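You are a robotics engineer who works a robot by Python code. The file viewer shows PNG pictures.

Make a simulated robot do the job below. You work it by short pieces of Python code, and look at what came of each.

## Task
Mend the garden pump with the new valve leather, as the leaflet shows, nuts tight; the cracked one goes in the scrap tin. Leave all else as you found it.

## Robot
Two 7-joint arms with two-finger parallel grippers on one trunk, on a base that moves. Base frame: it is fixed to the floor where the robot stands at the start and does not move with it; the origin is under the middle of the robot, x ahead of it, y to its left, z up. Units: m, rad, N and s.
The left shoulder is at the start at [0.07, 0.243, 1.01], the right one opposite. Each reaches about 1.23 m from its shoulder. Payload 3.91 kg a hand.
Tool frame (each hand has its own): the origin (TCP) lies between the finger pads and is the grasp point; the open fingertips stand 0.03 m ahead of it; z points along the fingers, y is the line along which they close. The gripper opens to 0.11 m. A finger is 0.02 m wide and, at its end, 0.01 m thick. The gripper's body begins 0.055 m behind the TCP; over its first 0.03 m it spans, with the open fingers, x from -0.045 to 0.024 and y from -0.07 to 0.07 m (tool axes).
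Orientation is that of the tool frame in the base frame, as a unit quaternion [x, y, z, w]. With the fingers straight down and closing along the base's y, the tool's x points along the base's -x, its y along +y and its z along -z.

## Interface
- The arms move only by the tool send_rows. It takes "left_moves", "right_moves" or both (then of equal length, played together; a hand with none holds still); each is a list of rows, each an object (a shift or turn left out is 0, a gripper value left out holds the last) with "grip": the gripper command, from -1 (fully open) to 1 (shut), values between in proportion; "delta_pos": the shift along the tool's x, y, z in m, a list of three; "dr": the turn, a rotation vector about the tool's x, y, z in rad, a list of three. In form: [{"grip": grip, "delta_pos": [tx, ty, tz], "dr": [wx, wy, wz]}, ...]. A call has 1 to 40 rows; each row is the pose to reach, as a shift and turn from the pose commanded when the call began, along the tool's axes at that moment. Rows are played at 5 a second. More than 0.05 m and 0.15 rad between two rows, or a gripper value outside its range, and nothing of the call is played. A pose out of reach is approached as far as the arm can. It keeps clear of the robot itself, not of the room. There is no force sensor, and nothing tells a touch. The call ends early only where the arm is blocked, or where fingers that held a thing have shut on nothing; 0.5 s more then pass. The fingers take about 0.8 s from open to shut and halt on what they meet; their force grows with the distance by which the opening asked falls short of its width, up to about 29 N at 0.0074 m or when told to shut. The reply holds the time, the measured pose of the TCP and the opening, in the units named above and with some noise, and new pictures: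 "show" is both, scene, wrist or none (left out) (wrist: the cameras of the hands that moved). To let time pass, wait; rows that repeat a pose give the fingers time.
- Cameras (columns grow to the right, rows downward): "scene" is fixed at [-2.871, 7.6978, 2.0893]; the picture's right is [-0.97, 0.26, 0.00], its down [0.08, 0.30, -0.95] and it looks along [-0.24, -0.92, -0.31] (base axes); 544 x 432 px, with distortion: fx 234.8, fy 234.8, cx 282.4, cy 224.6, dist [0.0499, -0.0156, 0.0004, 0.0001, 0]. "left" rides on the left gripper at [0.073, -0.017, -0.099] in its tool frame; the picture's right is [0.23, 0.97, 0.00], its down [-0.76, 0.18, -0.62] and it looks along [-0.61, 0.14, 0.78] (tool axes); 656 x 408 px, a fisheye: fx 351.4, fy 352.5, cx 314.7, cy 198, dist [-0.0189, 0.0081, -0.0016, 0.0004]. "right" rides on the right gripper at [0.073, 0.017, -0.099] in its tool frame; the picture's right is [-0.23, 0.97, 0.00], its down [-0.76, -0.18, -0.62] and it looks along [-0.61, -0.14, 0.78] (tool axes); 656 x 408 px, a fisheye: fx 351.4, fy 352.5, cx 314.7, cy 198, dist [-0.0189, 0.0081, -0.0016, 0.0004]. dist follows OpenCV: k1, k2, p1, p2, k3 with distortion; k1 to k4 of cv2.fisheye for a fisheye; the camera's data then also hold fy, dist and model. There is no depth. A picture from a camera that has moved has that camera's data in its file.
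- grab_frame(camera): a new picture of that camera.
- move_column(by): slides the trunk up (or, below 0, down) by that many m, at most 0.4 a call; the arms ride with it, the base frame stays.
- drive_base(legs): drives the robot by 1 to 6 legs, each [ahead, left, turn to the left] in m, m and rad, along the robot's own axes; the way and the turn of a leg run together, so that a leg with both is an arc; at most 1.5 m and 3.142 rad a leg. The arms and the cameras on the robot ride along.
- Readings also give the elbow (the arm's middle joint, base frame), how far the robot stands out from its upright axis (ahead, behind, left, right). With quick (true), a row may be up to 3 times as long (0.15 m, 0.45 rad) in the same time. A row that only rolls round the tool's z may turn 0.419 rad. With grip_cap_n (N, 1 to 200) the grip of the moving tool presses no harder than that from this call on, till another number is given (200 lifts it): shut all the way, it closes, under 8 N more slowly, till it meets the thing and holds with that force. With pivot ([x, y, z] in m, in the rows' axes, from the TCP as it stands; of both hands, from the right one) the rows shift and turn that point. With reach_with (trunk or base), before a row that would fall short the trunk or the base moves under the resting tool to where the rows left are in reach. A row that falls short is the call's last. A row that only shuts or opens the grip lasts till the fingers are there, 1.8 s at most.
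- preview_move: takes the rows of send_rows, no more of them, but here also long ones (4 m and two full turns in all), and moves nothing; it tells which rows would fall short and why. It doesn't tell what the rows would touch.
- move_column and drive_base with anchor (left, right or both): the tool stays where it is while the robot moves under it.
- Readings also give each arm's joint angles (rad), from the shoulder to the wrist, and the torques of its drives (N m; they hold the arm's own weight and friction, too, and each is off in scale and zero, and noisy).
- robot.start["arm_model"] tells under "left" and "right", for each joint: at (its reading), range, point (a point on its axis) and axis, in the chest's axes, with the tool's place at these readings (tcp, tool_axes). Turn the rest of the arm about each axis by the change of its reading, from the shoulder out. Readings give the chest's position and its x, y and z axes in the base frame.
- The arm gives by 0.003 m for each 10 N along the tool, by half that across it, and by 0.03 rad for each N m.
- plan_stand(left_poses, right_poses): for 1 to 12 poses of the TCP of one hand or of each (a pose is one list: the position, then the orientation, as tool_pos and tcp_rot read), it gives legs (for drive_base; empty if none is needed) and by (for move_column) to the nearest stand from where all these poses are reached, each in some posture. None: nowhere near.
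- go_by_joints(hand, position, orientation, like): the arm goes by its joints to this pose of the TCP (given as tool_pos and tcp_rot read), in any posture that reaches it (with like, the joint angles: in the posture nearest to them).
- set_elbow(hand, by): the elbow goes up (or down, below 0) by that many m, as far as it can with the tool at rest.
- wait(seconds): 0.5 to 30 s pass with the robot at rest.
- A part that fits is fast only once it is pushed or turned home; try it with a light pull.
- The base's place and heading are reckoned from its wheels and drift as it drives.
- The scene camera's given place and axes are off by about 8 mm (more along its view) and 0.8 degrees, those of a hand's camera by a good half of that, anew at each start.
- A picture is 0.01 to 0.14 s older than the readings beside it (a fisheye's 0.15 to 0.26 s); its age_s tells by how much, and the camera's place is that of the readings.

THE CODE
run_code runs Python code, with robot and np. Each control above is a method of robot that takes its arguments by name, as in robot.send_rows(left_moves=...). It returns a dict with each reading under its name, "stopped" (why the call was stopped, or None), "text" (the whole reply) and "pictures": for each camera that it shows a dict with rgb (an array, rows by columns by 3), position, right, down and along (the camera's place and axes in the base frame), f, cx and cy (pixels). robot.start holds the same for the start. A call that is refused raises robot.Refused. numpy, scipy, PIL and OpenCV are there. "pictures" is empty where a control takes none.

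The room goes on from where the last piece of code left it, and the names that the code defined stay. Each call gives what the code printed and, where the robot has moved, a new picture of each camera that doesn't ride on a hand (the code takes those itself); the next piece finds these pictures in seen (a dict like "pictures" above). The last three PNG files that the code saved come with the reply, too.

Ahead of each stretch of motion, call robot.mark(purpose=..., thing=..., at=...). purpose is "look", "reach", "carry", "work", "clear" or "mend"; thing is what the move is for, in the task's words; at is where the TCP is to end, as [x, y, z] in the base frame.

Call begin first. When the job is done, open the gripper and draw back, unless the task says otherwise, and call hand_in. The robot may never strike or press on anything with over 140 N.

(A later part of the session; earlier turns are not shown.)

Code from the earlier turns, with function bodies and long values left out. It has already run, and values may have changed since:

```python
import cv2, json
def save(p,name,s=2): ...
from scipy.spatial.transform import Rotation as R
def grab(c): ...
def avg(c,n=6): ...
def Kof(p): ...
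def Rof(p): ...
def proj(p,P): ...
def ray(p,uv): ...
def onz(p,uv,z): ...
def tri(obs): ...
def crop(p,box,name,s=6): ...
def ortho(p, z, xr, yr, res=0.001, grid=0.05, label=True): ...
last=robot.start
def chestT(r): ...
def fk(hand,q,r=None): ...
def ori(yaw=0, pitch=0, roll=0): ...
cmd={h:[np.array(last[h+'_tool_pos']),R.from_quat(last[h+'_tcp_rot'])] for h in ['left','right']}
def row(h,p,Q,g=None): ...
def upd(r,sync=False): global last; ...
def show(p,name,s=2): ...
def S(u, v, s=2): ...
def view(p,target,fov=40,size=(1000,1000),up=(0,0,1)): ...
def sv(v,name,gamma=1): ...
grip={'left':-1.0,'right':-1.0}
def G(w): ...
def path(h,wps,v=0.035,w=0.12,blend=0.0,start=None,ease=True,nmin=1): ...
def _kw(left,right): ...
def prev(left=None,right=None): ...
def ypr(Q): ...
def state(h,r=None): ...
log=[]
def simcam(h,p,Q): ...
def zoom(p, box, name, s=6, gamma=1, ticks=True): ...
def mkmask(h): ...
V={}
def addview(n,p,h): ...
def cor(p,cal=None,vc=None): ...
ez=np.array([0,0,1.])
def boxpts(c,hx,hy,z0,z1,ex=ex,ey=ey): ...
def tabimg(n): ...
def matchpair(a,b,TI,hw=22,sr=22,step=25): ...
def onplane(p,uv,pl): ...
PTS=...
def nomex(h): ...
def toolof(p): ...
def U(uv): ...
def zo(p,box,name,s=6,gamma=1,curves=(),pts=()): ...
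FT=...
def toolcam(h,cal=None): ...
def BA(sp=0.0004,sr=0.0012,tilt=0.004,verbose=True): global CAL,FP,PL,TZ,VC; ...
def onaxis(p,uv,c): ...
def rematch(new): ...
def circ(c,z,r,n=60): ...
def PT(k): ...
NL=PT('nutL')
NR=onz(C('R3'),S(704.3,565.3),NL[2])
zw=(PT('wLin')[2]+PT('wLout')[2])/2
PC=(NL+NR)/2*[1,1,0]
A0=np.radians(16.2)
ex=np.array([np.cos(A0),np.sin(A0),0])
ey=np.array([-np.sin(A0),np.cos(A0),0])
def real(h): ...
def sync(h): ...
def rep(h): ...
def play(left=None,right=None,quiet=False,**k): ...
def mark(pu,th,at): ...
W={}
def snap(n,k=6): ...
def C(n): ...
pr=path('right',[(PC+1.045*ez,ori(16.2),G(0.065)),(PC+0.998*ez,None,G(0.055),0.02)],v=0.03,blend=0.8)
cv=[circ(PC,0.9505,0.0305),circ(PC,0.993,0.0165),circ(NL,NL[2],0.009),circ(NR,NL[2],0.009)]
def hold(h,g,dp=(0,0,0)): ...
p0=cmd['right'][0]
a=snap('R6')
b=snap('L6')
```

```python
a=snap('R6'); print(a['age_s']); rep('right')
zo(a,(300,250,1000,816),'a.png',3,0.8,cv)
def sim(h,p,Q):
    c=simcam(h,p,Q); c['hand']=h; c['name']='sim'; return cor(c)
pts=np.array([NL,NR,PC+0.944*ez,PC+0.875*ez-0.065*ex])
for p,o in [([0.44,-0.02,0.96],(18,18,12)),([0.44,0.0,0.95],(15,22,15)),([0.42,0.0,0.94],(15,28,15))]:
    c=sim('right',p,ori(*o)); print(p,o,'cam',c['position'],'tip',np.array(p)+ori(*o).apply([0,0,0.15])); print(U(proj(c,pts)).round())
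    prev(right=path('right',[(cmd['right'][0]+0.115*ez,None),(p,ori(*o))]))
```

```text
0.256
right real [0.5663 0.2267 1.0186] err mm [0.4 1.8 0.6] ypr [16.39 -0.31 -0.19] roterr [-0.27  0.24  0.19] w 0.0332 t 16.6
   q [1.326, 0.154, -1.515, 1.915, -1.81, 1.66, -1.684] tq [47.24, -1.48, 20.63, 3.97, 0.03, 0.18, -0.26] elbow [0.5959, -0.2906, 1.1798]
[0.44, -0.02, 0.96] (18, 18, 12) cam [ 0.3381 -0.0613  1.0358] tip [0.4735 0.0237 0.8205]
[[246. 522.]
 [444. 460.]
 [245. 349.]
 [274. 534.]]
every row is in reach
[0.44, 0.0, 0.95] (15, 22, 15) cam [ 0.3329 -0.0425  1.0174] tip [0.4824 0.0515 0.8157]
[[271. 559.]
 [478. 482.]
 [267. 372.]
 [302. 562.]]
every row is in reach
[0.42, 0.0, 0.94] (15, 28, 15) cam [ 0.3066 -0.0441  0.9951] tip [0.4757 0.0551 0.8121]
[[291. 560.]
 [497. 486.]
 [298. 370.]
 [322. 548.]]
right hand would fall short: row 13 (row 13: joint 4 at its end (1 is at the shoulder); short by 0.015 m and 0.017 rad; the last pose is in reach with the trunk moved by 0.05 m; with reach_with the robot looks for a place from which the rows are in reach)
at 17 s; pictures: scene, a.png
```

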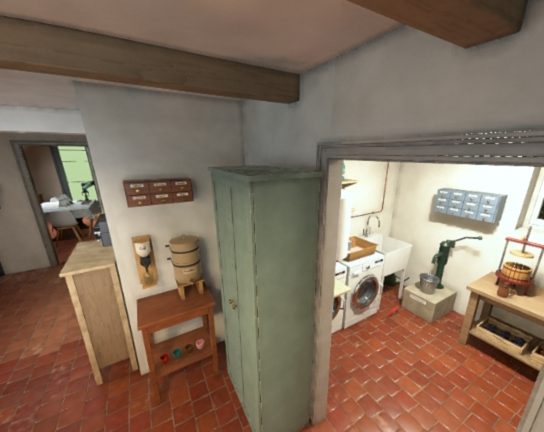

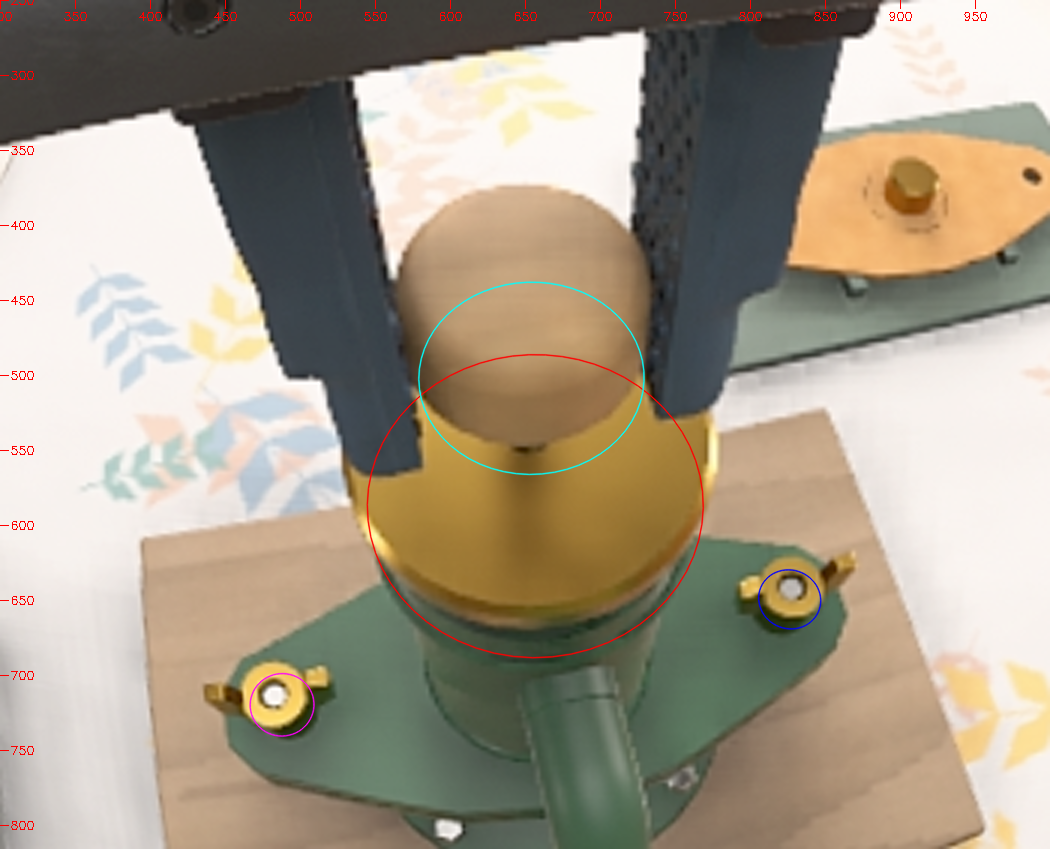

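```python
_path=path
def path(h,wps,settle=True,**k):
    out=_path(h,wps,**k)
    if settle:   # ease into the end pose so that the (late) pictures match the readings
        pa,Qa=(out[-2][:2] if len(out)>1 else (k.get('start') or cmd[h])[:2]); pb,Qb,g=out[-1]
        out[-1]=(pb+0.04*(pa-pb),Qb*R.from_rotvec(0.04*(Qb.inv()*Qa).as_rotvec()),g); out.append((pb,Qb,g))
    return out
p0=cmd['right'][0]; PARK=(np.array([0.45,-0.02,0.955]),ori(16,20,10))
pr=path('right',[(p0+0.13*ez,None,None,0.018),([0.49,0.08,1.125],ori(16,8,4)),PARK],v=0.035,blend=0.8)
for x in pr: 
    t=x[0]+x[1].apply([0,0,0.16]); print(np.round(np.linalg.norm((t-PC)[:2]),3),round(t[2],3),end=' | ')
mark('carry','plunger of the garden pump',PARK[0]); play(right=pr)
a=snap('R7');b=snap('L7'); show(a,'a.png'); show(b,'b.png')
```

```text
0.001 0.866 | 0.001 0.88 | 0.001 0.897 | 0.001 0.914 | 0.001 0.932 | 0.001 0.95 | 0.002 0.967 | 0.008 0.98 | 0.028 0.983 | 0.055 0.979 | 0.084 0.975 | 0.113 0.97 | 0.137 0.958 | 0.154 0.936 | 0.168 0.91 | 0.18 0.882 | 0.193 0.855 | 0.205 0.83 | 0.214 0.813 | 0.216 0.807 | 0.217 0.807 | right real [ 0.4509 -0.0175  0.954 ] err mm [ 0.9  2.5 -1. ] ypr [16.28 19.8   9.88] roterr [-0.16  0.16  0.24] w 0.0332 t 22.1
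   q [1.185, 0.731, -1.695, 2.524, -2.407, 1.391, -1.618] tq [35.36, 5.96, 15.36, 7.77, -0.73, 0.02, -0.34] elbow [0.4661, -0.5743, 1.1434]
at 22 s; pictures: scene, a.png, b.png
```

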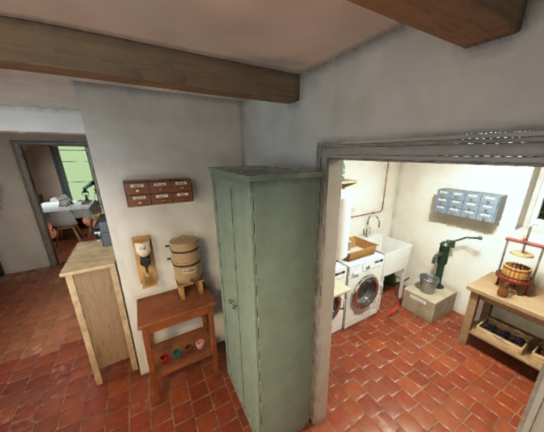

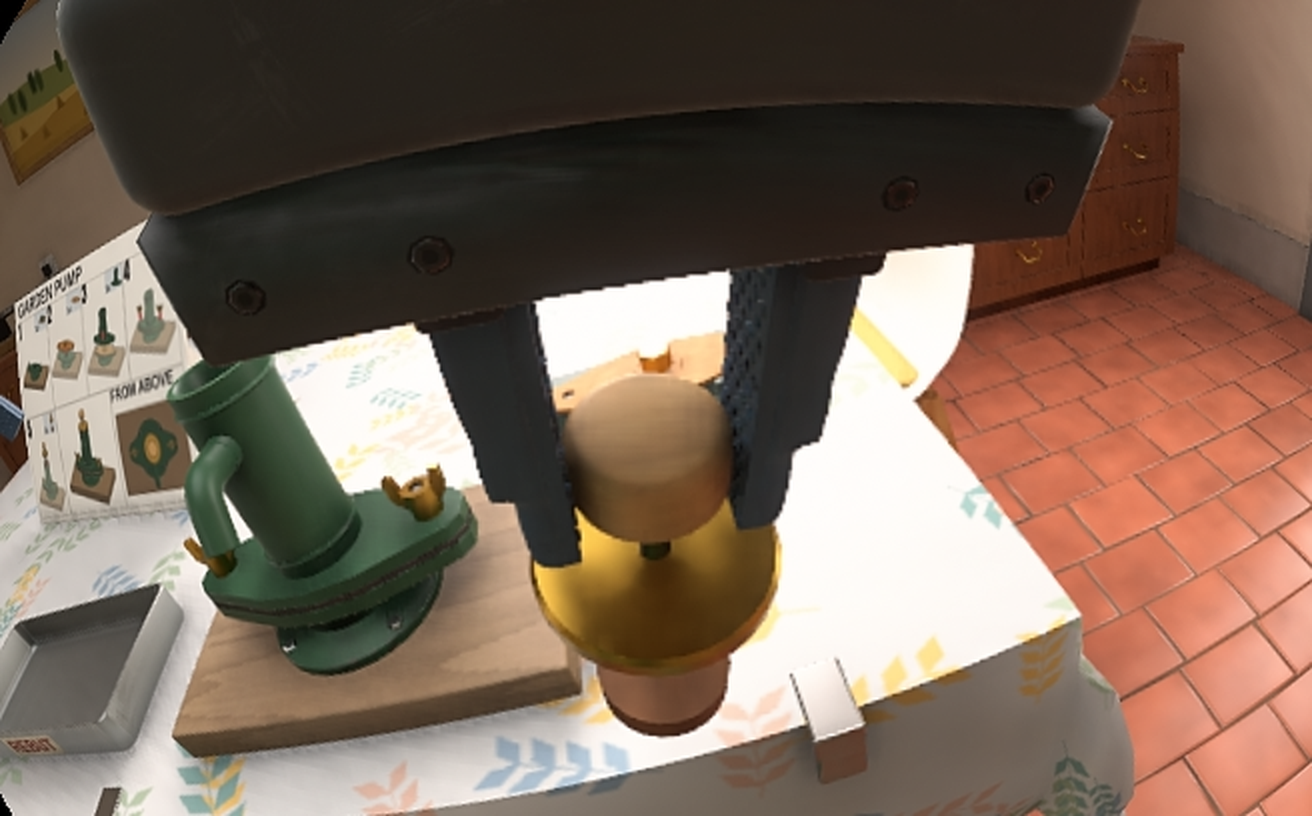

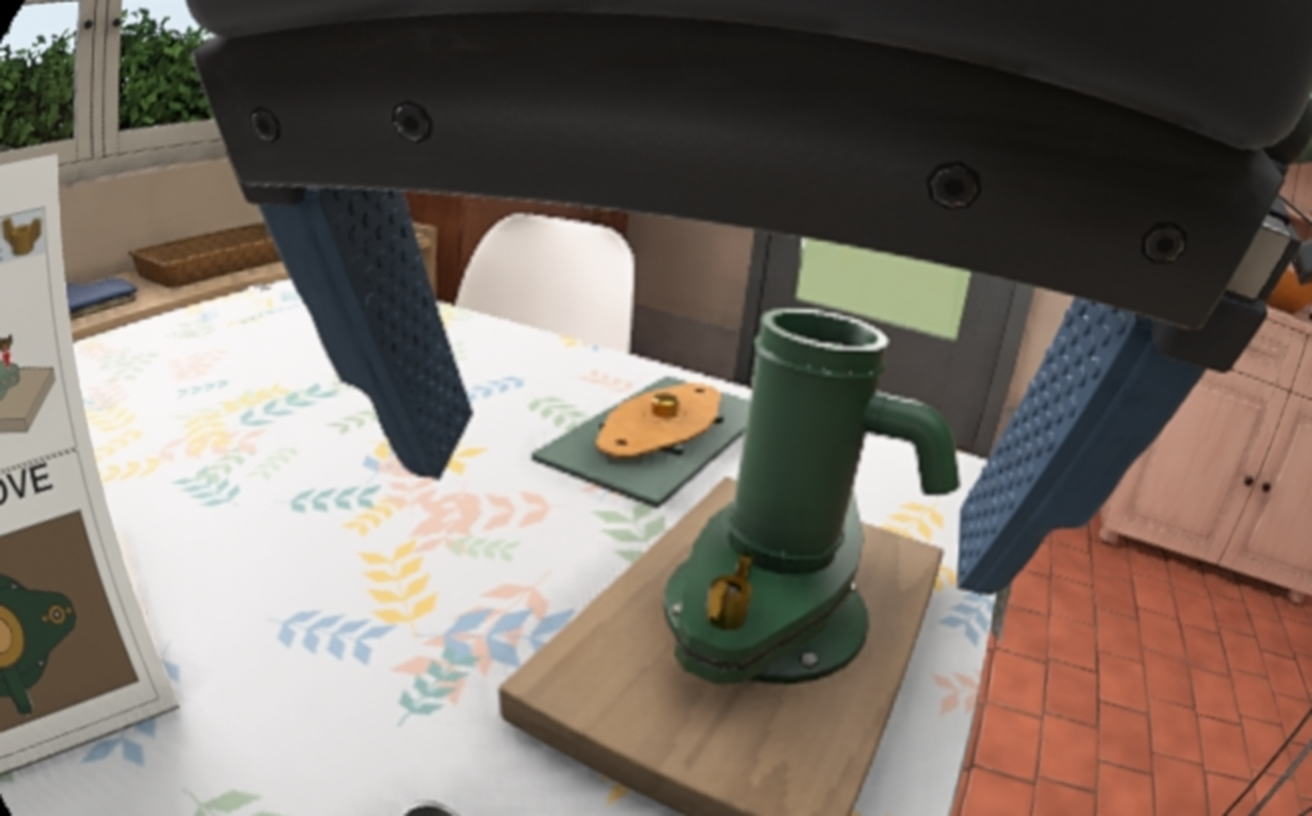

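```python
def nutcurves(c,ztop,az):
    d=np.array([np.cos(np.radians(az)),np.sin(np.radians(az)),0]); o=np.array([c[0],c[1],ztop])
    prof=[(0.009,-0.013),(0.014,-0.008),(0.016,0.008),(0.0135,0.0105),(0.011,0.008),(0.009,0)]
    return [circ(c,ztop,0.009),circ(c,ztop-0.0155,0.009)]+[np.array([o+s*r*d+z*ez for r,z in prof]) for s in (1,-1)]
a=snap('R7',12)
sv(np.hstack([zo(a,(360,440,470,550),None,12,0.7),zo(a,(360,440,470,550),None,12,0.7,nutcurves(NR,NR[2],102.8))]),'a.png')
zo(C('L7'),(720,280,960,520),'b.png',8,0.7,[circ(PC,0.944,0.028),circ(PC,0.944,0.0235)])
# housing half width from the picture
tc=toolcam('right')
for uv in [(215,365),(1065,235),(138,243),(1113,122),(60,30),(1130,50)]:
    d=ray(tc,S(*uv)); print(uv,tc['position']+d*(0.024-tc['position'][0])/d[0])
# obstacle cloud and clearance
def cloud():
    o=[circ(PC,z,0.029,48) for z in np.arange(0.832,0.9445,0.008)]
    for r,z in [(0.035,0.915),(0.045,0.915),(0.055,0.912),(0.062,0.903),(0.066,0.89),(0.068,0.882)]:
        for d in [ex,-ex,ey,-ey,ez,(ez+ey)/1.414,(ez-ey)/1.414,(ez-ex)/1.414]: o.append([PC-r*ex+z*ez+0.009*d])
    return np.vstack(o)
CL=cloud()
def boxes(w):
    return {'body':([-0.045,-0.07,-0.085],[0.024,0.07,-0.055]),'back':([-0.055,-0.07,-0.2],[0.045,0.07,-0.085]),'cam':([0.03,-0.045,-0.14],[0.098,0.01,-0.08]),
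            'f1':([-0.012,w/2,-0.055],[0.012,w/2+0.022,0.005]),'f2':([-0.012,-w/2-0.022,-0.055],[0.012,-w/2,0.005]),'t1':([-0.01,w/2,0],[0.01,w/2+0.012,0.03]),'t2':([-0.01,-w/2-0.012,0],[0.01,-w/2,0.03])}
def clear(p,Q,w=0.045):
    c=Q.inv().apply(CL-p); return {k:round(float(np.linalg.norm(np.maximum(np.maximum(np.array(lo)-c,c-np.array(hi)),0),axis=1).min())*1000,1) for k,(lo,hi) in boxes(w).items()}
def nutpose(c,yaw,pitch,z=0.843,dep=0.007):
    Q=ori(yaw,pitch); return np.array([c[0],c[1],z])+Q.apply([0,0,dep-0.03]),Q
for c,pitch in ((NL,28),(NL,32),(NR,-15)):
    for ph in (-60,-45,-30,0,45,60): print(pitch,ph,clear(*nutpose(c,-73.8+ph,pitch)))
    prev(left=[nutpose(c,-73.8,pitch,1.0)+(0,)]+[nutpose(c,-73.8+ph,pitch)+(0,) for ph in (0,25,50,25,0,-25,-50)])
zo(C('L7'),(640,220,980,700),'c.png',4,0.65,pts=CL[-48:]);
```

```text
(215, 365) [ 0.024   0.0541 -0.0563]
(1065, 235) [ 0.024  -0.0538 -0.0564]
(138, 243) [ 0.024   0.055  -0.0744]
(1113, 122) [ 0.024  -0.0544 -0.0746]
(60, 30) [ 0.024   0.0532 -0.0977]
(1130, 50) [ 0.024  -0.0529 -0.0847]
28 -60 {'body': 4.8, 'back': 22.1, 'cam': 93.5, 'f1': 9.3, 'f2': 62.2, 't1': 8.0, 't2': 59.1}
28 -45 {'body': 18.9, 'back': 31.3, 'cam': 103.1, 'f1': 20.1, 'f2': 59.0, 't1': 13.1, 't2': 53.9}
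28 -30 {'body': 30.3, 'back': 40.7, 'cam': 110.5, 'f1': 31.1, 'f2': 54.8, 't1': 21.2, 't2': 48.1}
28 0 {'body': 39.9, 'back': 49.3, 'cam': 117.7, 'f1': 44.3, 'f2': 44.3, 't1': 34.9, 't2': 35.0}
28 45 {'body': 18.2, 'back': 31.3, 'cam': 88.6, 'f1': 59.0, 'f2': 20.1, 't1': 54.0, 't2': 13.1}
28 60 {'body': 4.8, 'back': 22.1, 'cam': 68.4, 'f1': 62.2, 'f2': 9.2, 't1': 59.0, 't2': 7.8}
every row is in reach
32 -60 {'body': 10.5, 'back': 26.4, 'cam': 98.2, 'f1': 10.7, 'f2': 62.8, 't1': 8.1, 't2': 59.1}
32 -45 {'body': 25.2, 'back': 37.9, 'cam': 108.1, 'f1': 21.6, 'f2': 59.9, 't1': 13.1, 't2': 53.9}
32 -30 {'body': 36.5, 'back': 48.1, 'cam': 115.6, 'f1': 32.6, 'f2': 55.9, 't1': 21.2, 't2': 48.0}
32 0 {'body': 46.1, 'back': 57.0, 'cam': 122.9, 'f1': 45.8, 'f2': 45.7, 't1': 34.9, 't2': 34.9}
32 45 {'body': 22.6, 'back': 37.9, 'cam': 92.2, 'f1': 59.9, 'f2': 21.6, 't1': 54.0, 't2': 13.2}
32 60 {'body': 10.6, 'back': 26.4, 'cam': 71.4, 'f1': 62.8, 'f2': 10.6, 't1': 59.0, 't2': 7.9}
every row is in reach
-15 -60 {'body': 4.7, 'back': 12.2, 'cam': 8.6, 'f1': 60.6, 'f2': 5.2, 't1': 59.2, 't2': 8.1}
-15 -45 {'body': 14.4, 'back': 16.3, 'cam': 11.2, 'f1': 56.4, 'f2': 15.5, 't1': 54.3, 't2': 13.8}
-15 -30 {'body': 28.5, 'back': 23.2, 'cam': 14.1, 'f1': 51.5, 'f2': 26.3, 't1': 48.4, 't2': 21.9}
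-15 0 {'body': 40.0, 'back': 31.2, 'cam': 16.5, 'f1': 39.7, 'f2': 39.7, 't1': 35.5, 't2': 35.5}
-15 45 {'body': 19.1, 'back': 16.2, 'cam': 21.0, 'f1': 15.4, 'f2': 56.5, 't1': 13.7, 't2': 54.2}
-15 60 {'body': 4.7, 'back': 12.2, 'cam': 27.3, 'f1': 5.0, 'f2': 60.6, 't1': 8.1, 't2': 59.3}
every row is in reach
at 22 s; pictures: scene, a.png, b.png, c.png
```

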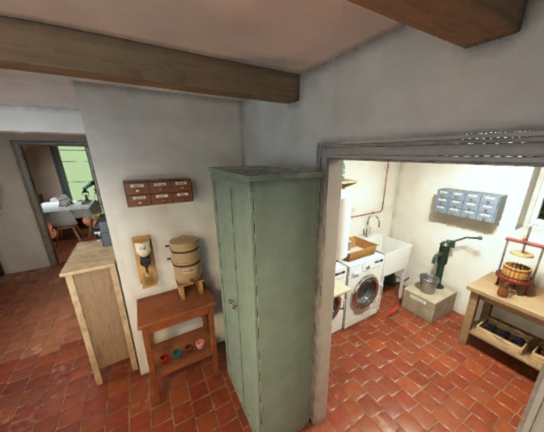

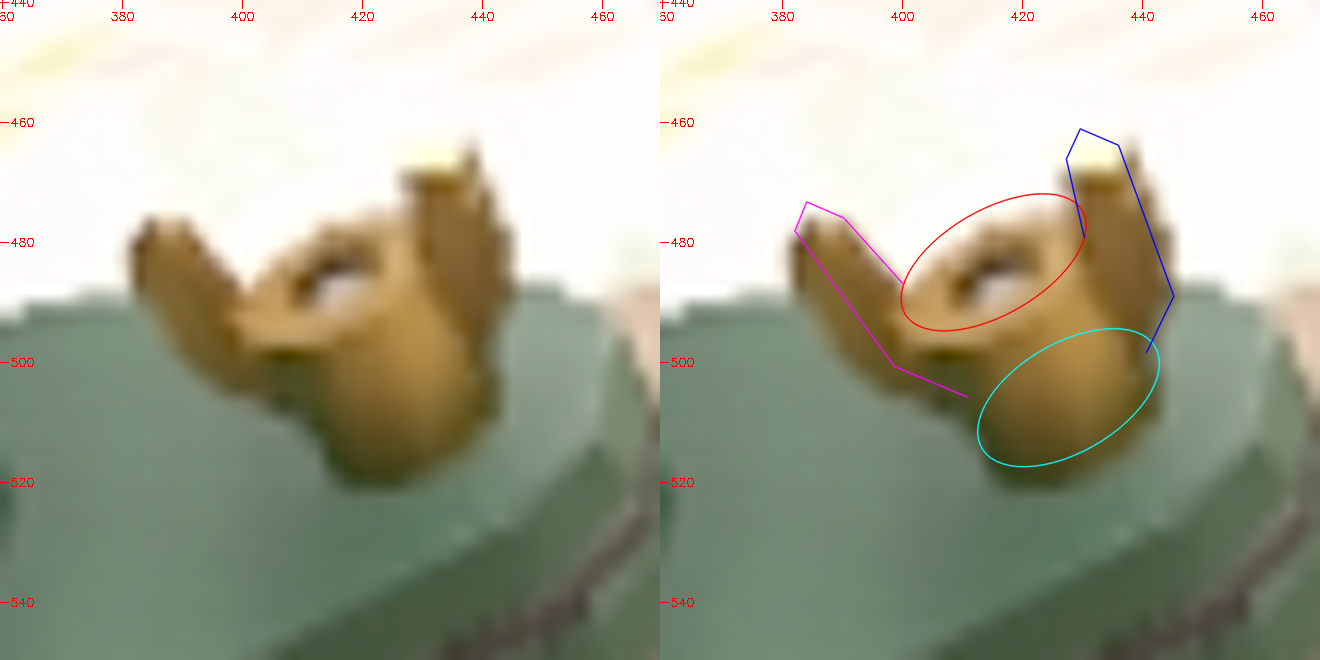

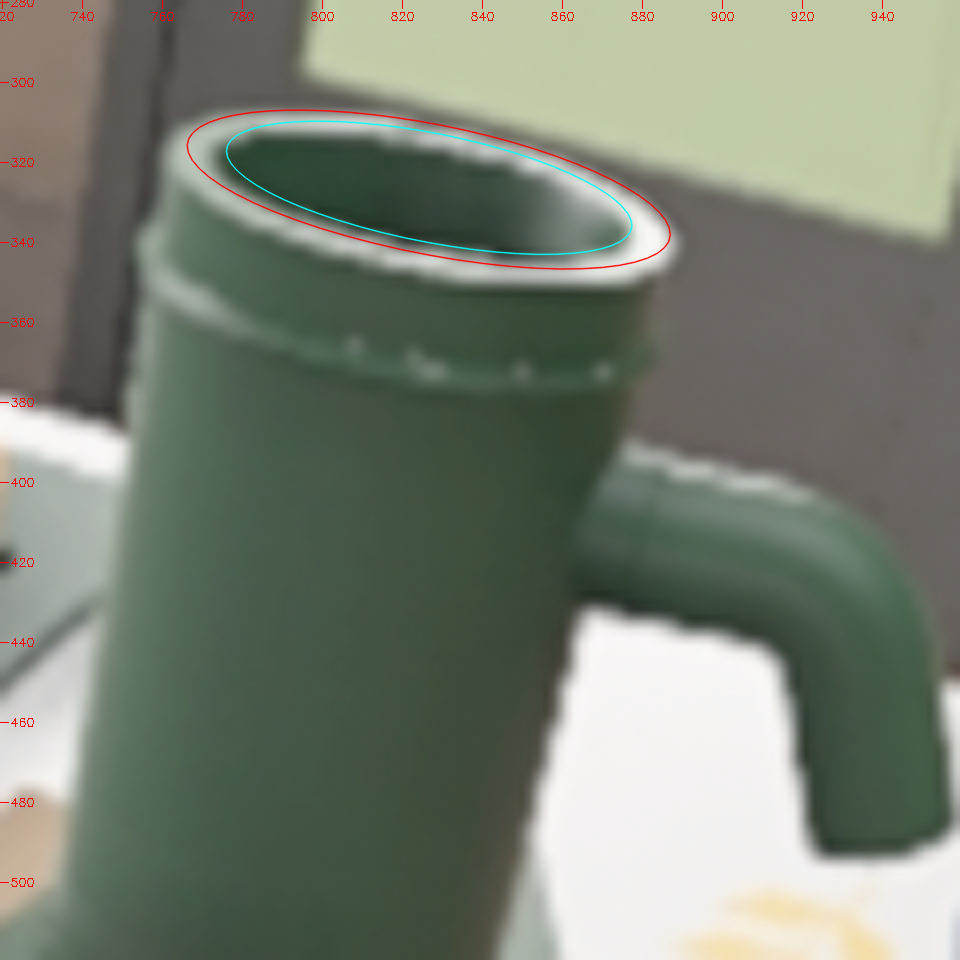

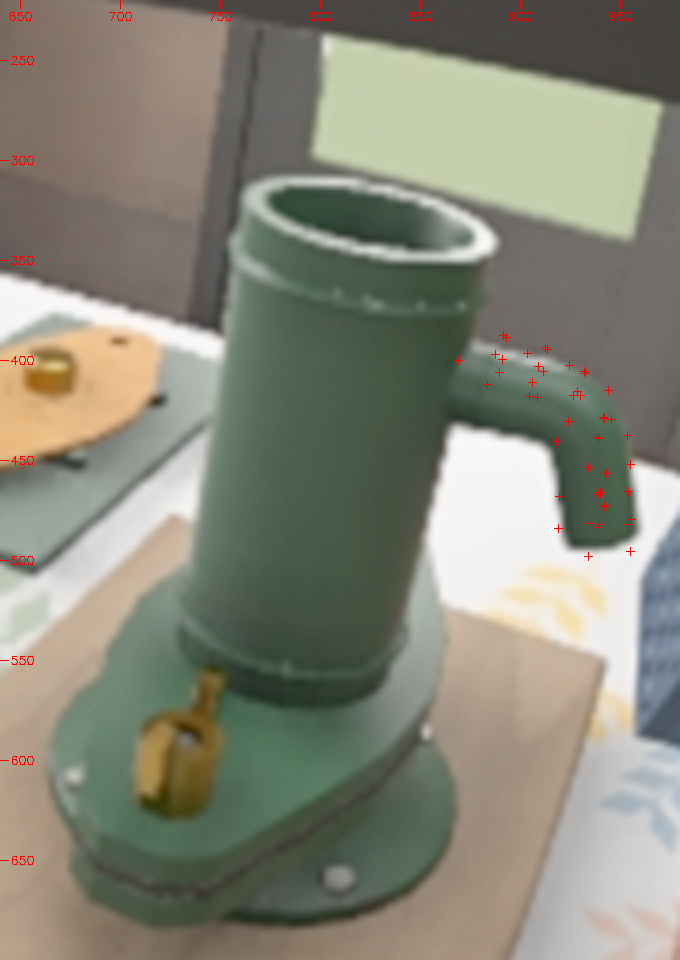

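```python
sync('left')
YL=-70.4; PIT_L=28
p,Q=nutpose(NL,YL,PIT_L,0.843)
pl=path('left',[(p-Q.apply([0,0,0.04]),Q,G(0.042)),(p,Q,G(0.042),0.012)],v=0.03,blend=0.7)
mark('reach','left wing nut',p); play(left=pl)
def look(n,c,ztop=None,az=None,nm='a.png',half=110,s=5,gamma=0.65):
    a=snap(n); u=U(proj(a,np.array(c))); u=np.clip(u,half,np.array([1312,816])-half)
    return zo(a,(u[0]-half,u[1]-half,u[0]+half,u[1]+half),nm,s,gamma,nutcurves(c,ztop,az) if az is not None else ())
look('L8',NL,NL[2],YL,half=160); show(snap('R8'),'b.png')
```

```text
left real [0.5419 0.3046 0.8642] err mm [-0.3 -0.5  0.9] ypr [-69.94  28.37  -0.34] roterr [-0.45  0.15  0.3 ] w 0.0424 t 24.5
   q [0.869, 1.309, -1.41, 2.244, 1.225, -0.808, -0.3] tq [15.81, 32.67, 17.93, 5.39, -0.22, 0.35, -0.19] elbow [0.207, 0.7544, 1.2012]
at 25 s; pictures: scene, a.png, b.png
```

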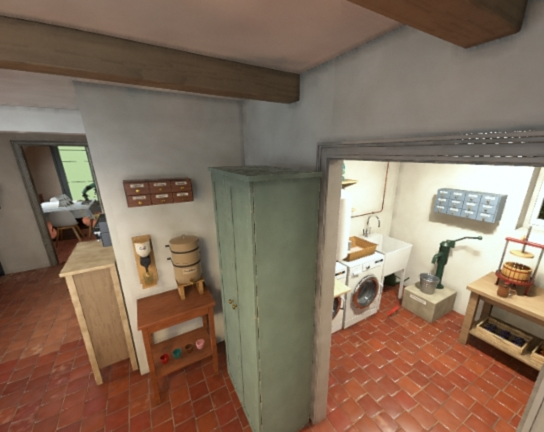

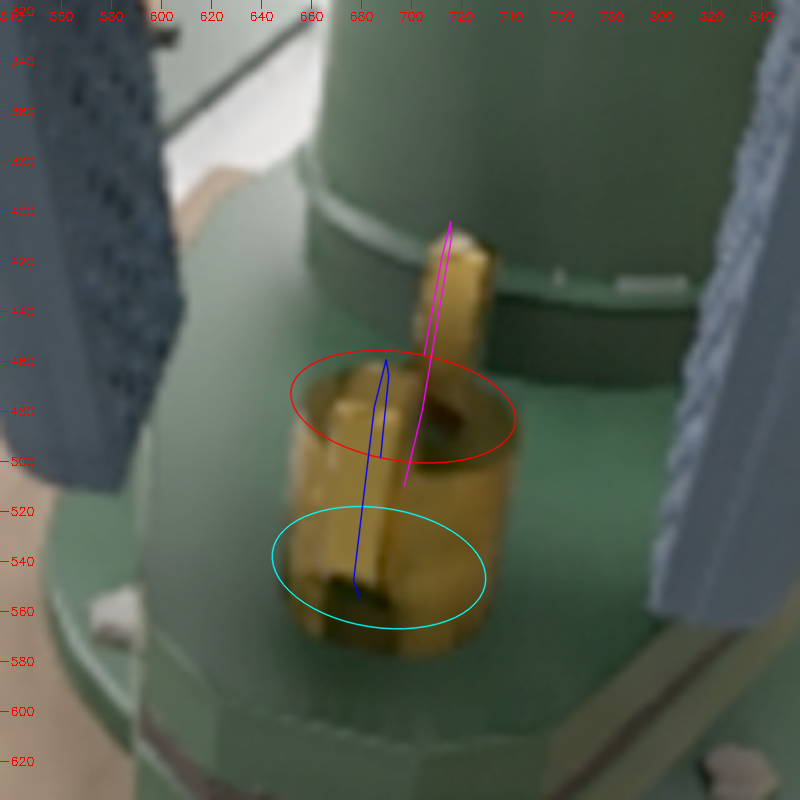

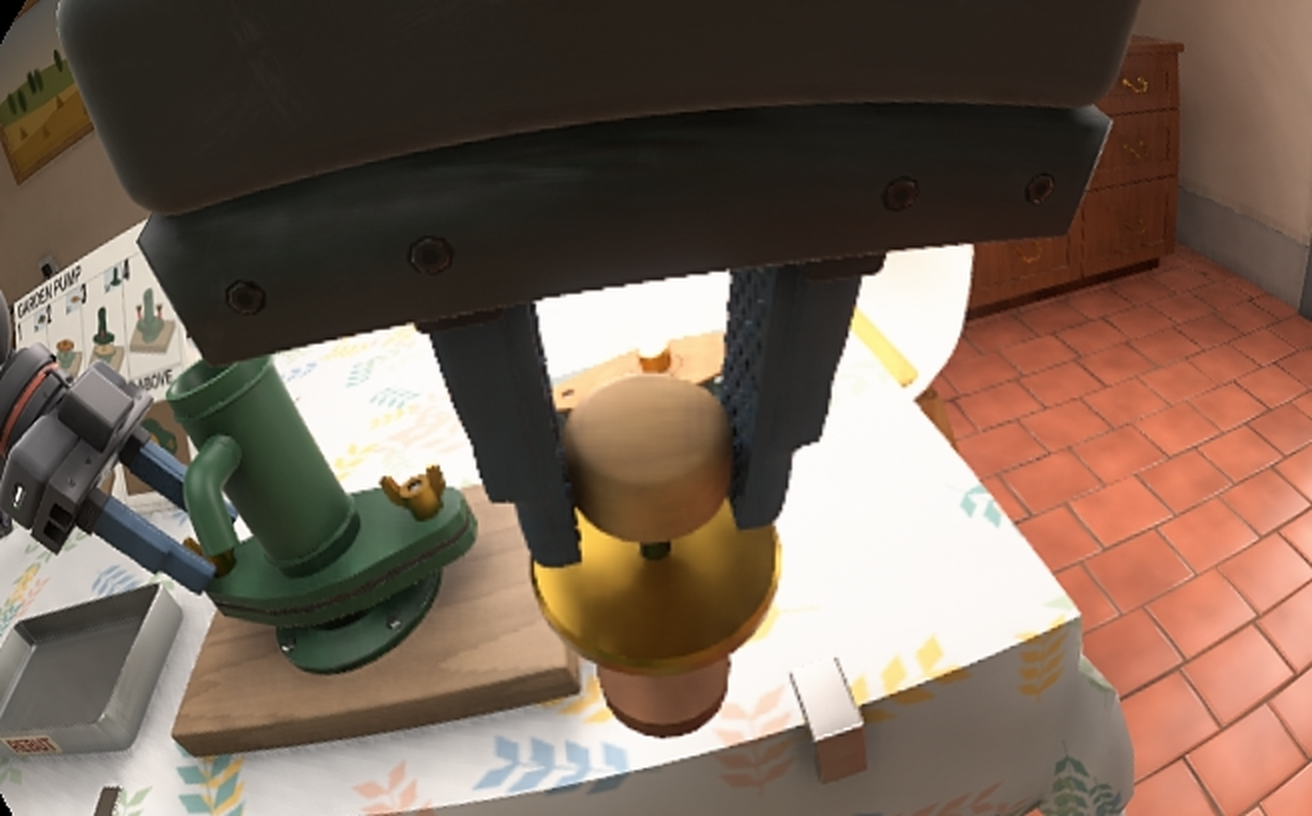

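```python
def shift(a,b,box):
    x0,y0,x1,y1=[v//2 for v in box]
    f=lambda p:(lambda im:(im[...,0]-im[...,2])/(im.sum(-1)+10))(p['rgb'][::-1,::-1].astype(np.float32))
    A=f(a)[y0:y1,x0:x1];B=f(b)[y0-6:y1+6,x0-6:x1+6]
    s=cv2.matchTemplate(B,A,cv2.TM_CCOEFF_NORMED); _,mx,_,(u,v)=cv2.minMaxLoc(s); u=np.clip(u,1,11);v=np.clip(v,1,11)
    du=0.5*(s[v,u-1]-s[v,u+1])/(s[v,u-1]-2*mx+s[v,u+1]); dv=0.5*(s[v-1,u]-s[v+1,u])/(s[v-1,u]-2*mx+s[v+1,u]); return np.round([u+du-6,v+dv-6,mx],2)
for n in ['R5','R6','R7','R8']: print(n,shift(W['R7'],W[n],(590,500,720,580)),shift(W['R7'],W[n],(560,620,760,690)),shift(W['R7'],W[n],(590,690,740,750)))
sv(np.hstack([zoom(W[n],(520,350,800,760),None,3,0.7) for n in ['R6','R7','R8']]),'a.png')
```

```text
R5 [-4.97 -3.57  0.65] [-1.21 -4.38  0.88] [-5.26  5.41  0.36]
R6 [-4.89 -3.84  0.63] [-1.08 -4.32  0.89] [-5.12  5.4   0.31]
R7 [0.01 0.01 1.  ] [0.01 0.   1.  ] [0. 0. 1.]
R8 [ 0.05 -0.02  0.98] [-0.04 -0.01  1.  ] [0.12 0.23 0.99]
at 25 s; pictures: a.png
```

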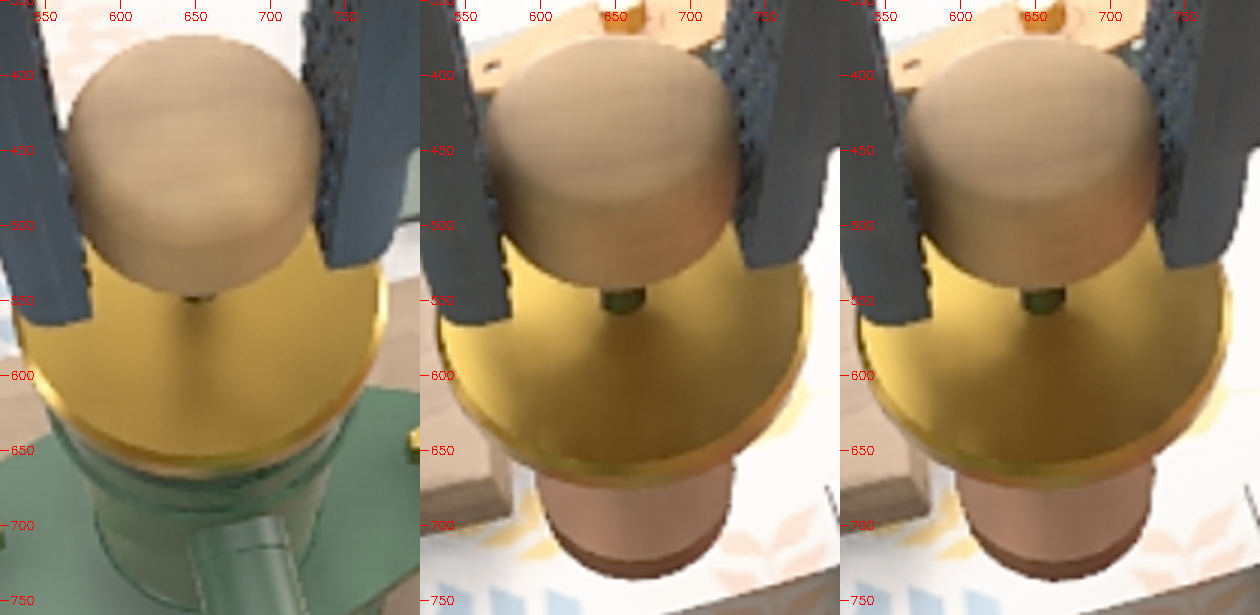

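```python
NL[2]=NR[2]=0.8435
def prof(n,ramp=2):
    w=np.ones(n); 
    for i in range(min(ramp,n//2)): w[i]=(i+1)/(ramp+1); w[-1-i]=((i+0.6)/(ramp+0.6))**1.5
    return np.cumsum(w)/w.sum()
def stroke(c,y0,y1,pitch,z0,z1,g,step=8.2):
    n=3
    while np.diff(np.r_[0,prof(n)]).max()*abs(y1-y0)>step: n+=1
    return [nutpose(c,y0+(y1-y0)*s,pitch,z0+(z1-z0)*s)+(g,) for s in prof(n)]
def gp(h='left',dep=0.007):
    p,Q=real(h); return p+Q.apply([0,0,0.03-dep])
ZG=0.8418
mark('work','left wing nut',nutpose(NL,YL+45,PIT_L,ZG)[0])
play(left=[nutpose(NL,YL,PIT_L,ZG)+(1,)]); print('gp',(gp()-NL)*1000); i1=look('L9',NL,NL[2],YL,None,half=130,s=5)
play(left=stroke(NL,YL,YL+45,PIT_L,ZG,ZG+0.0003,1,7)); print('gp',(gp()-NL)*1000); i2=look('L10',NL,NL[2],YL+45,None,half=130,s=5)
sv(np.hstack([i1,i2]),'a.png'); a=snap('R10'); zoom(a,(0,340,600,780),'b.png',4,0.7)
print('pump shift px',shift(W['R8'],W['R10'],(370,450,490,560)),shift(W['R8'],W['R10'],(160,700,240,770)),'cloth',shift(W['R8'],W['R10'],(470,725,640,800)))
```

```text
left real [0.5424 0.305  0.8627] err mm [ 0.2 -0.1  0.6] ypr [-70.3   28.18  -0.22] roterr [-0.24  0.12 -0.01] w 0.0168 t 25.3
   q [0.869, 1.307, -1.412, 2.244, 1.223, -0.812, -0.305] tq [16.6, 32.64, 18.54, 5.25, -0.32, 0.51, -0.21] elbow [0.207, 0.7544, 1.2012]
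gp [ 0.186  -0.1716 -1.1091]
left real [0.5366 0.2987 0.8638] err mm [ 0.5 -0.9  1.4] ypr [-25.12  28.14   0.02] roterr [-0.04 -0.13  0.29] w 0.0167 t 27.4
   q [0.73, 1.271, -1.333, 2.368, 0.597, -1.002, 0.846] tq [14.46, 36.73, 15.86, 6.24, -0.64, 0.18, -0.1] elbow [0.2066, 0.7485, 1.1714]
gp [ 0.5856 -0.8163  0.0555]
pump shift px [0.15 0.04 0.99] [ 0.16 -0.04  1.  ] cloth [-0.09  0.17  0.99]
at 27 s; pictures: scene, a.png, b.png
```

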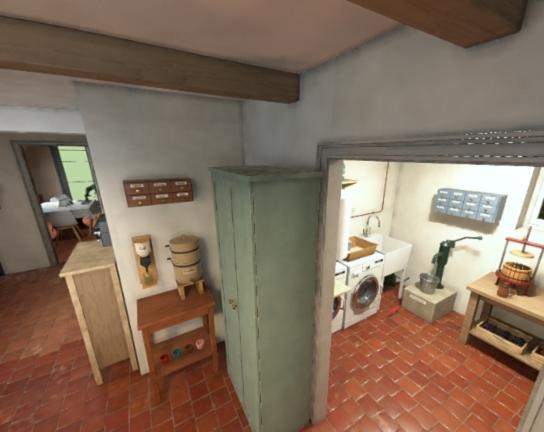

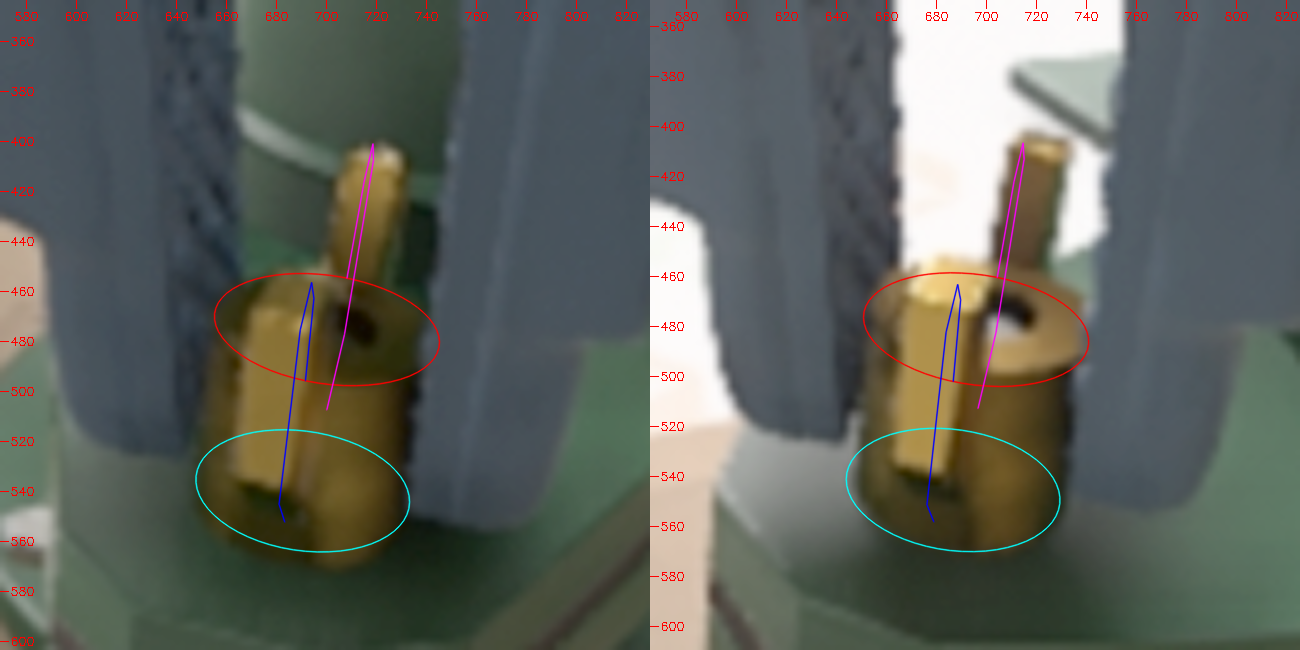

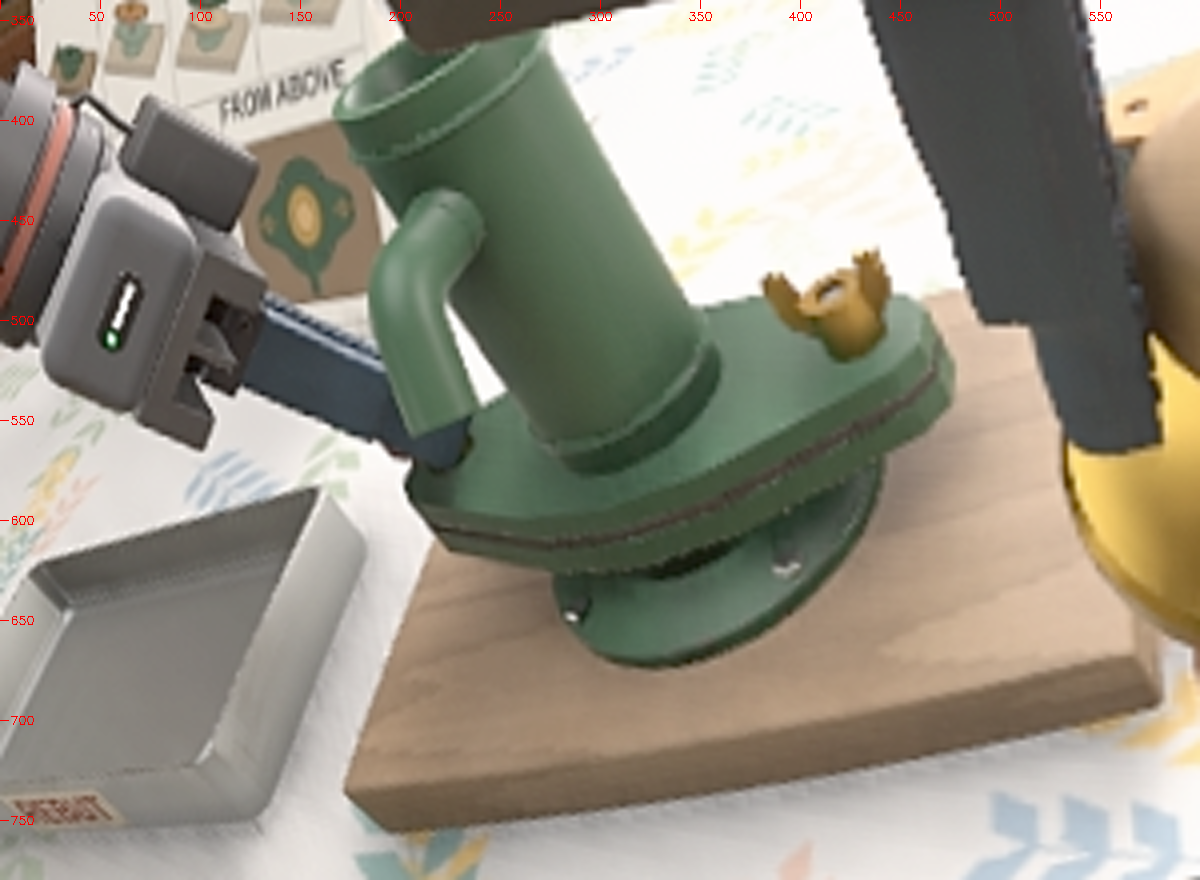

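```python
GO=G(0.043); YE=YL+45; YS=YE-90
play(left=hold('left',GO)+stroke(NL,YE,YS,PIT_L,ZG+0.0003,ZG+0.002,GO)); print('gp',(gp()-NL)*1000); i1=look('L11',NL,NL[2],YE,None,half=130,s=5)
e=gp()-NL
if np.linalg.norm(e[:2])<0.002:
    play(left=hold('left',1)); print('gp',(gp()-NL)*1000); i2=look('L12',NL,NL[2],YE,None,half=130,s=5); sv(np.hstack([i1,i2]),'a.png')
else: sv(i1,'a.png')
a=snap('R12'); zoom(a,(0,340,600,780),'b.png',3,0.7)
def pumpshift(n): print('pump shift px',shift(W['R8'],W[n],(160,700,240,770)),shift(W['R8'],W[n],(500,640,590,710)),'cloth',shift(W['R8'],W[n],(470,725,640,800)),'plunger',shift(W['R7'],W[n],(560,620,760,690)),shift(W['R7'],W[n],(590,690,740,750)))
pumpshift('R12')
```

```text
left real [0.5499 0.3037 0.8638] err mm [-0.5 -1.  -0.3] ypr [-115.38   28.24    0.38] roterr [-0.36 -0.2   0.19] w 0.0426 t 31.4
   q [0.995, 1.218, -1.463, 2.108, 1.63, -1.096, -1.248] tq [19.6, 26.98, 19.61, 4.12, 0.08, 0.13, -0.06] elbow [0.2565, 0.7357, 1.1923]
gp [-0.4011 -1.1757  0.0813]
left real [0.5499 0.3033 0.8639] err mm [-0.6 -1.4 -0.2] ypr [-115.35   28.25    0.41] roterr [-0.39 -0.22  0.24] w 0.0324 t 32.5
   q [0.993, 1.218, -1.463, 2.108, 1.63, -1.096, -1.248] tq [18.87, 28.7, 19.41, 3.73, -0.06, -0.22, -0.15] elbow [0.2565, 0.7357, 1.1923]
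gp [-0.4688 -1.5333  0.1093]
pump shift px [ 0.04 -0.02  1.  ] [-0.16  0.02  0.99] cloth [-0.6   0.34  0.97] plunger [0.15 0.33 0.99] [0.33 1.28 0.97]
at 33 s; pictures: scene, a.png, b.png
```

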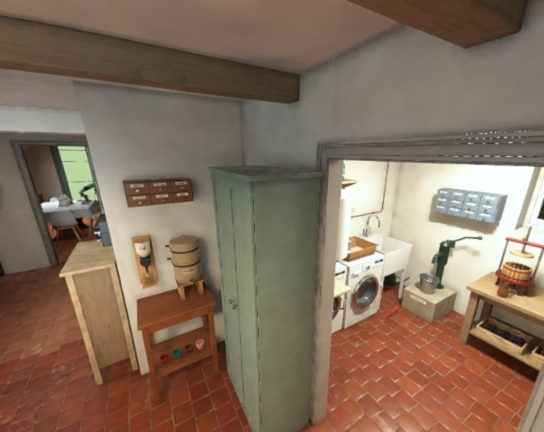

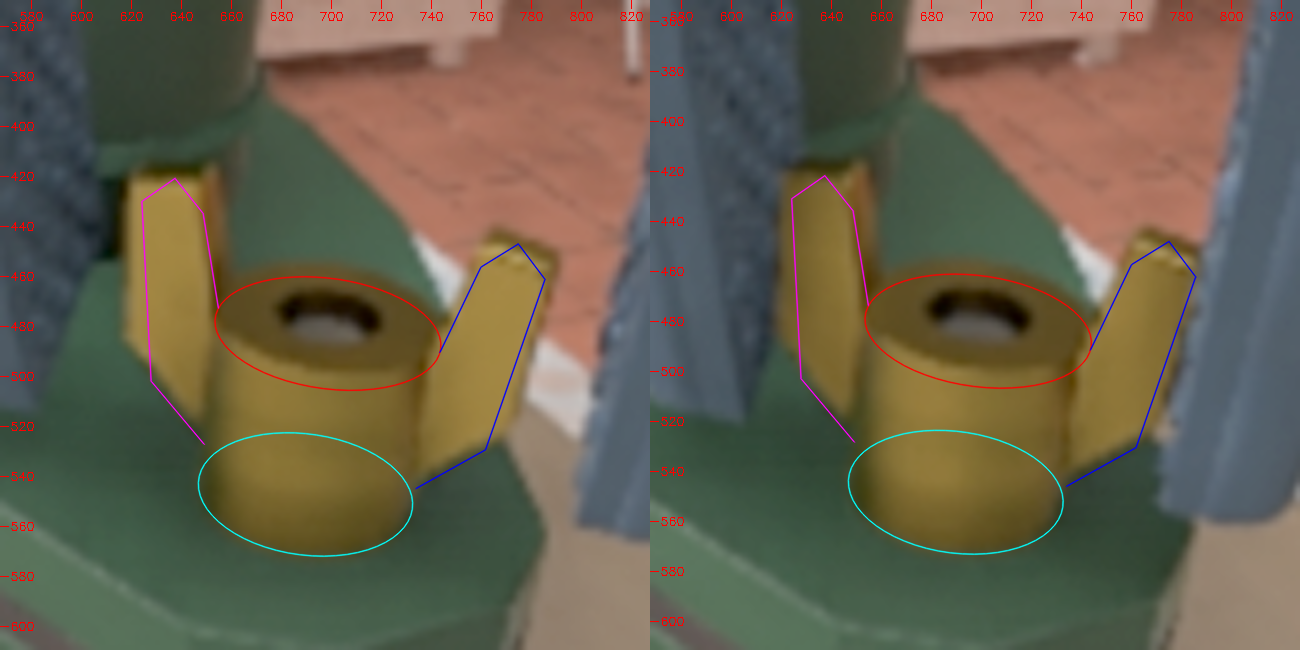

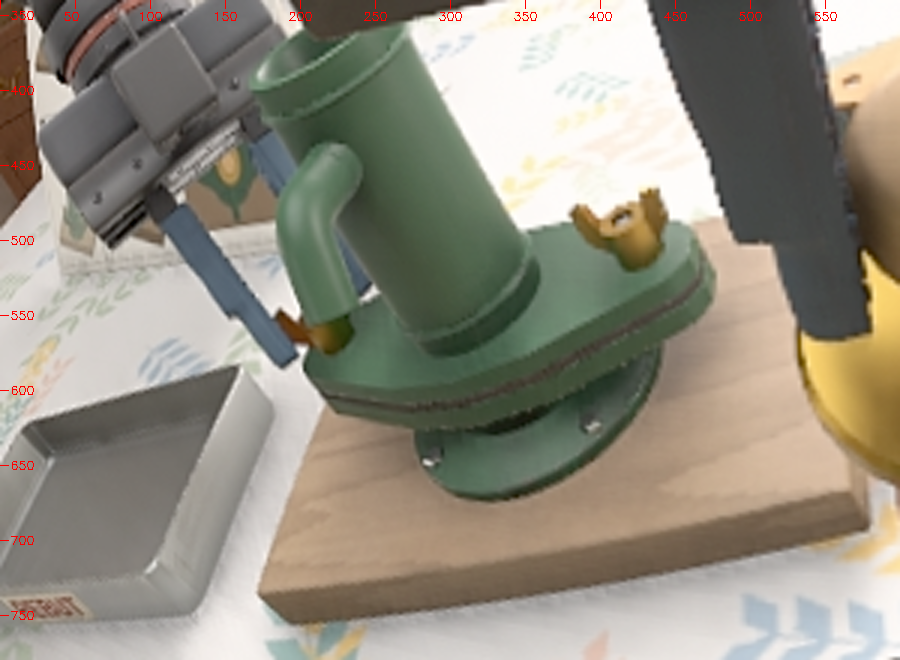

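```python
play(left=stroke(NL,YS,YE,PIT_L,ZG+0.002,ZG+0.0035,1)); print('gp',(gp()-NL)*1000); i1=look('L13',NL,NL[2],YE+90,'a.png',half=130,s=7)
a=snap('R13'); pumpshift('R13')
```

```text
left real [0.5368 0.2988 0.865 ] err mm [ 0.7 -0.8 -0.6] ypr [-25.25  28.13   0.04] roterr [-0.02 -0.14  0.17] w 0.0324 t 35.6
   q [0.749, 1.274, -1.351, 2.372, 0.595, -0.997, 0.85] tq [16.33, 35.32, 19.41, 8.43, -0.71, 0.37, -0.14] elbow [0.2073, 0.749, 1.1724]
gp [ 0.8086 -0.7565  1.2507]
pump shift px [0.33 0.02 0.99] [0.11 0.16 0.99] cloth [-0.2   0.64  0.96] plunger [0.14 0.57 0.99] [0.39 1.71 0.96]
at 36 s; pictures: scene, a.png
```

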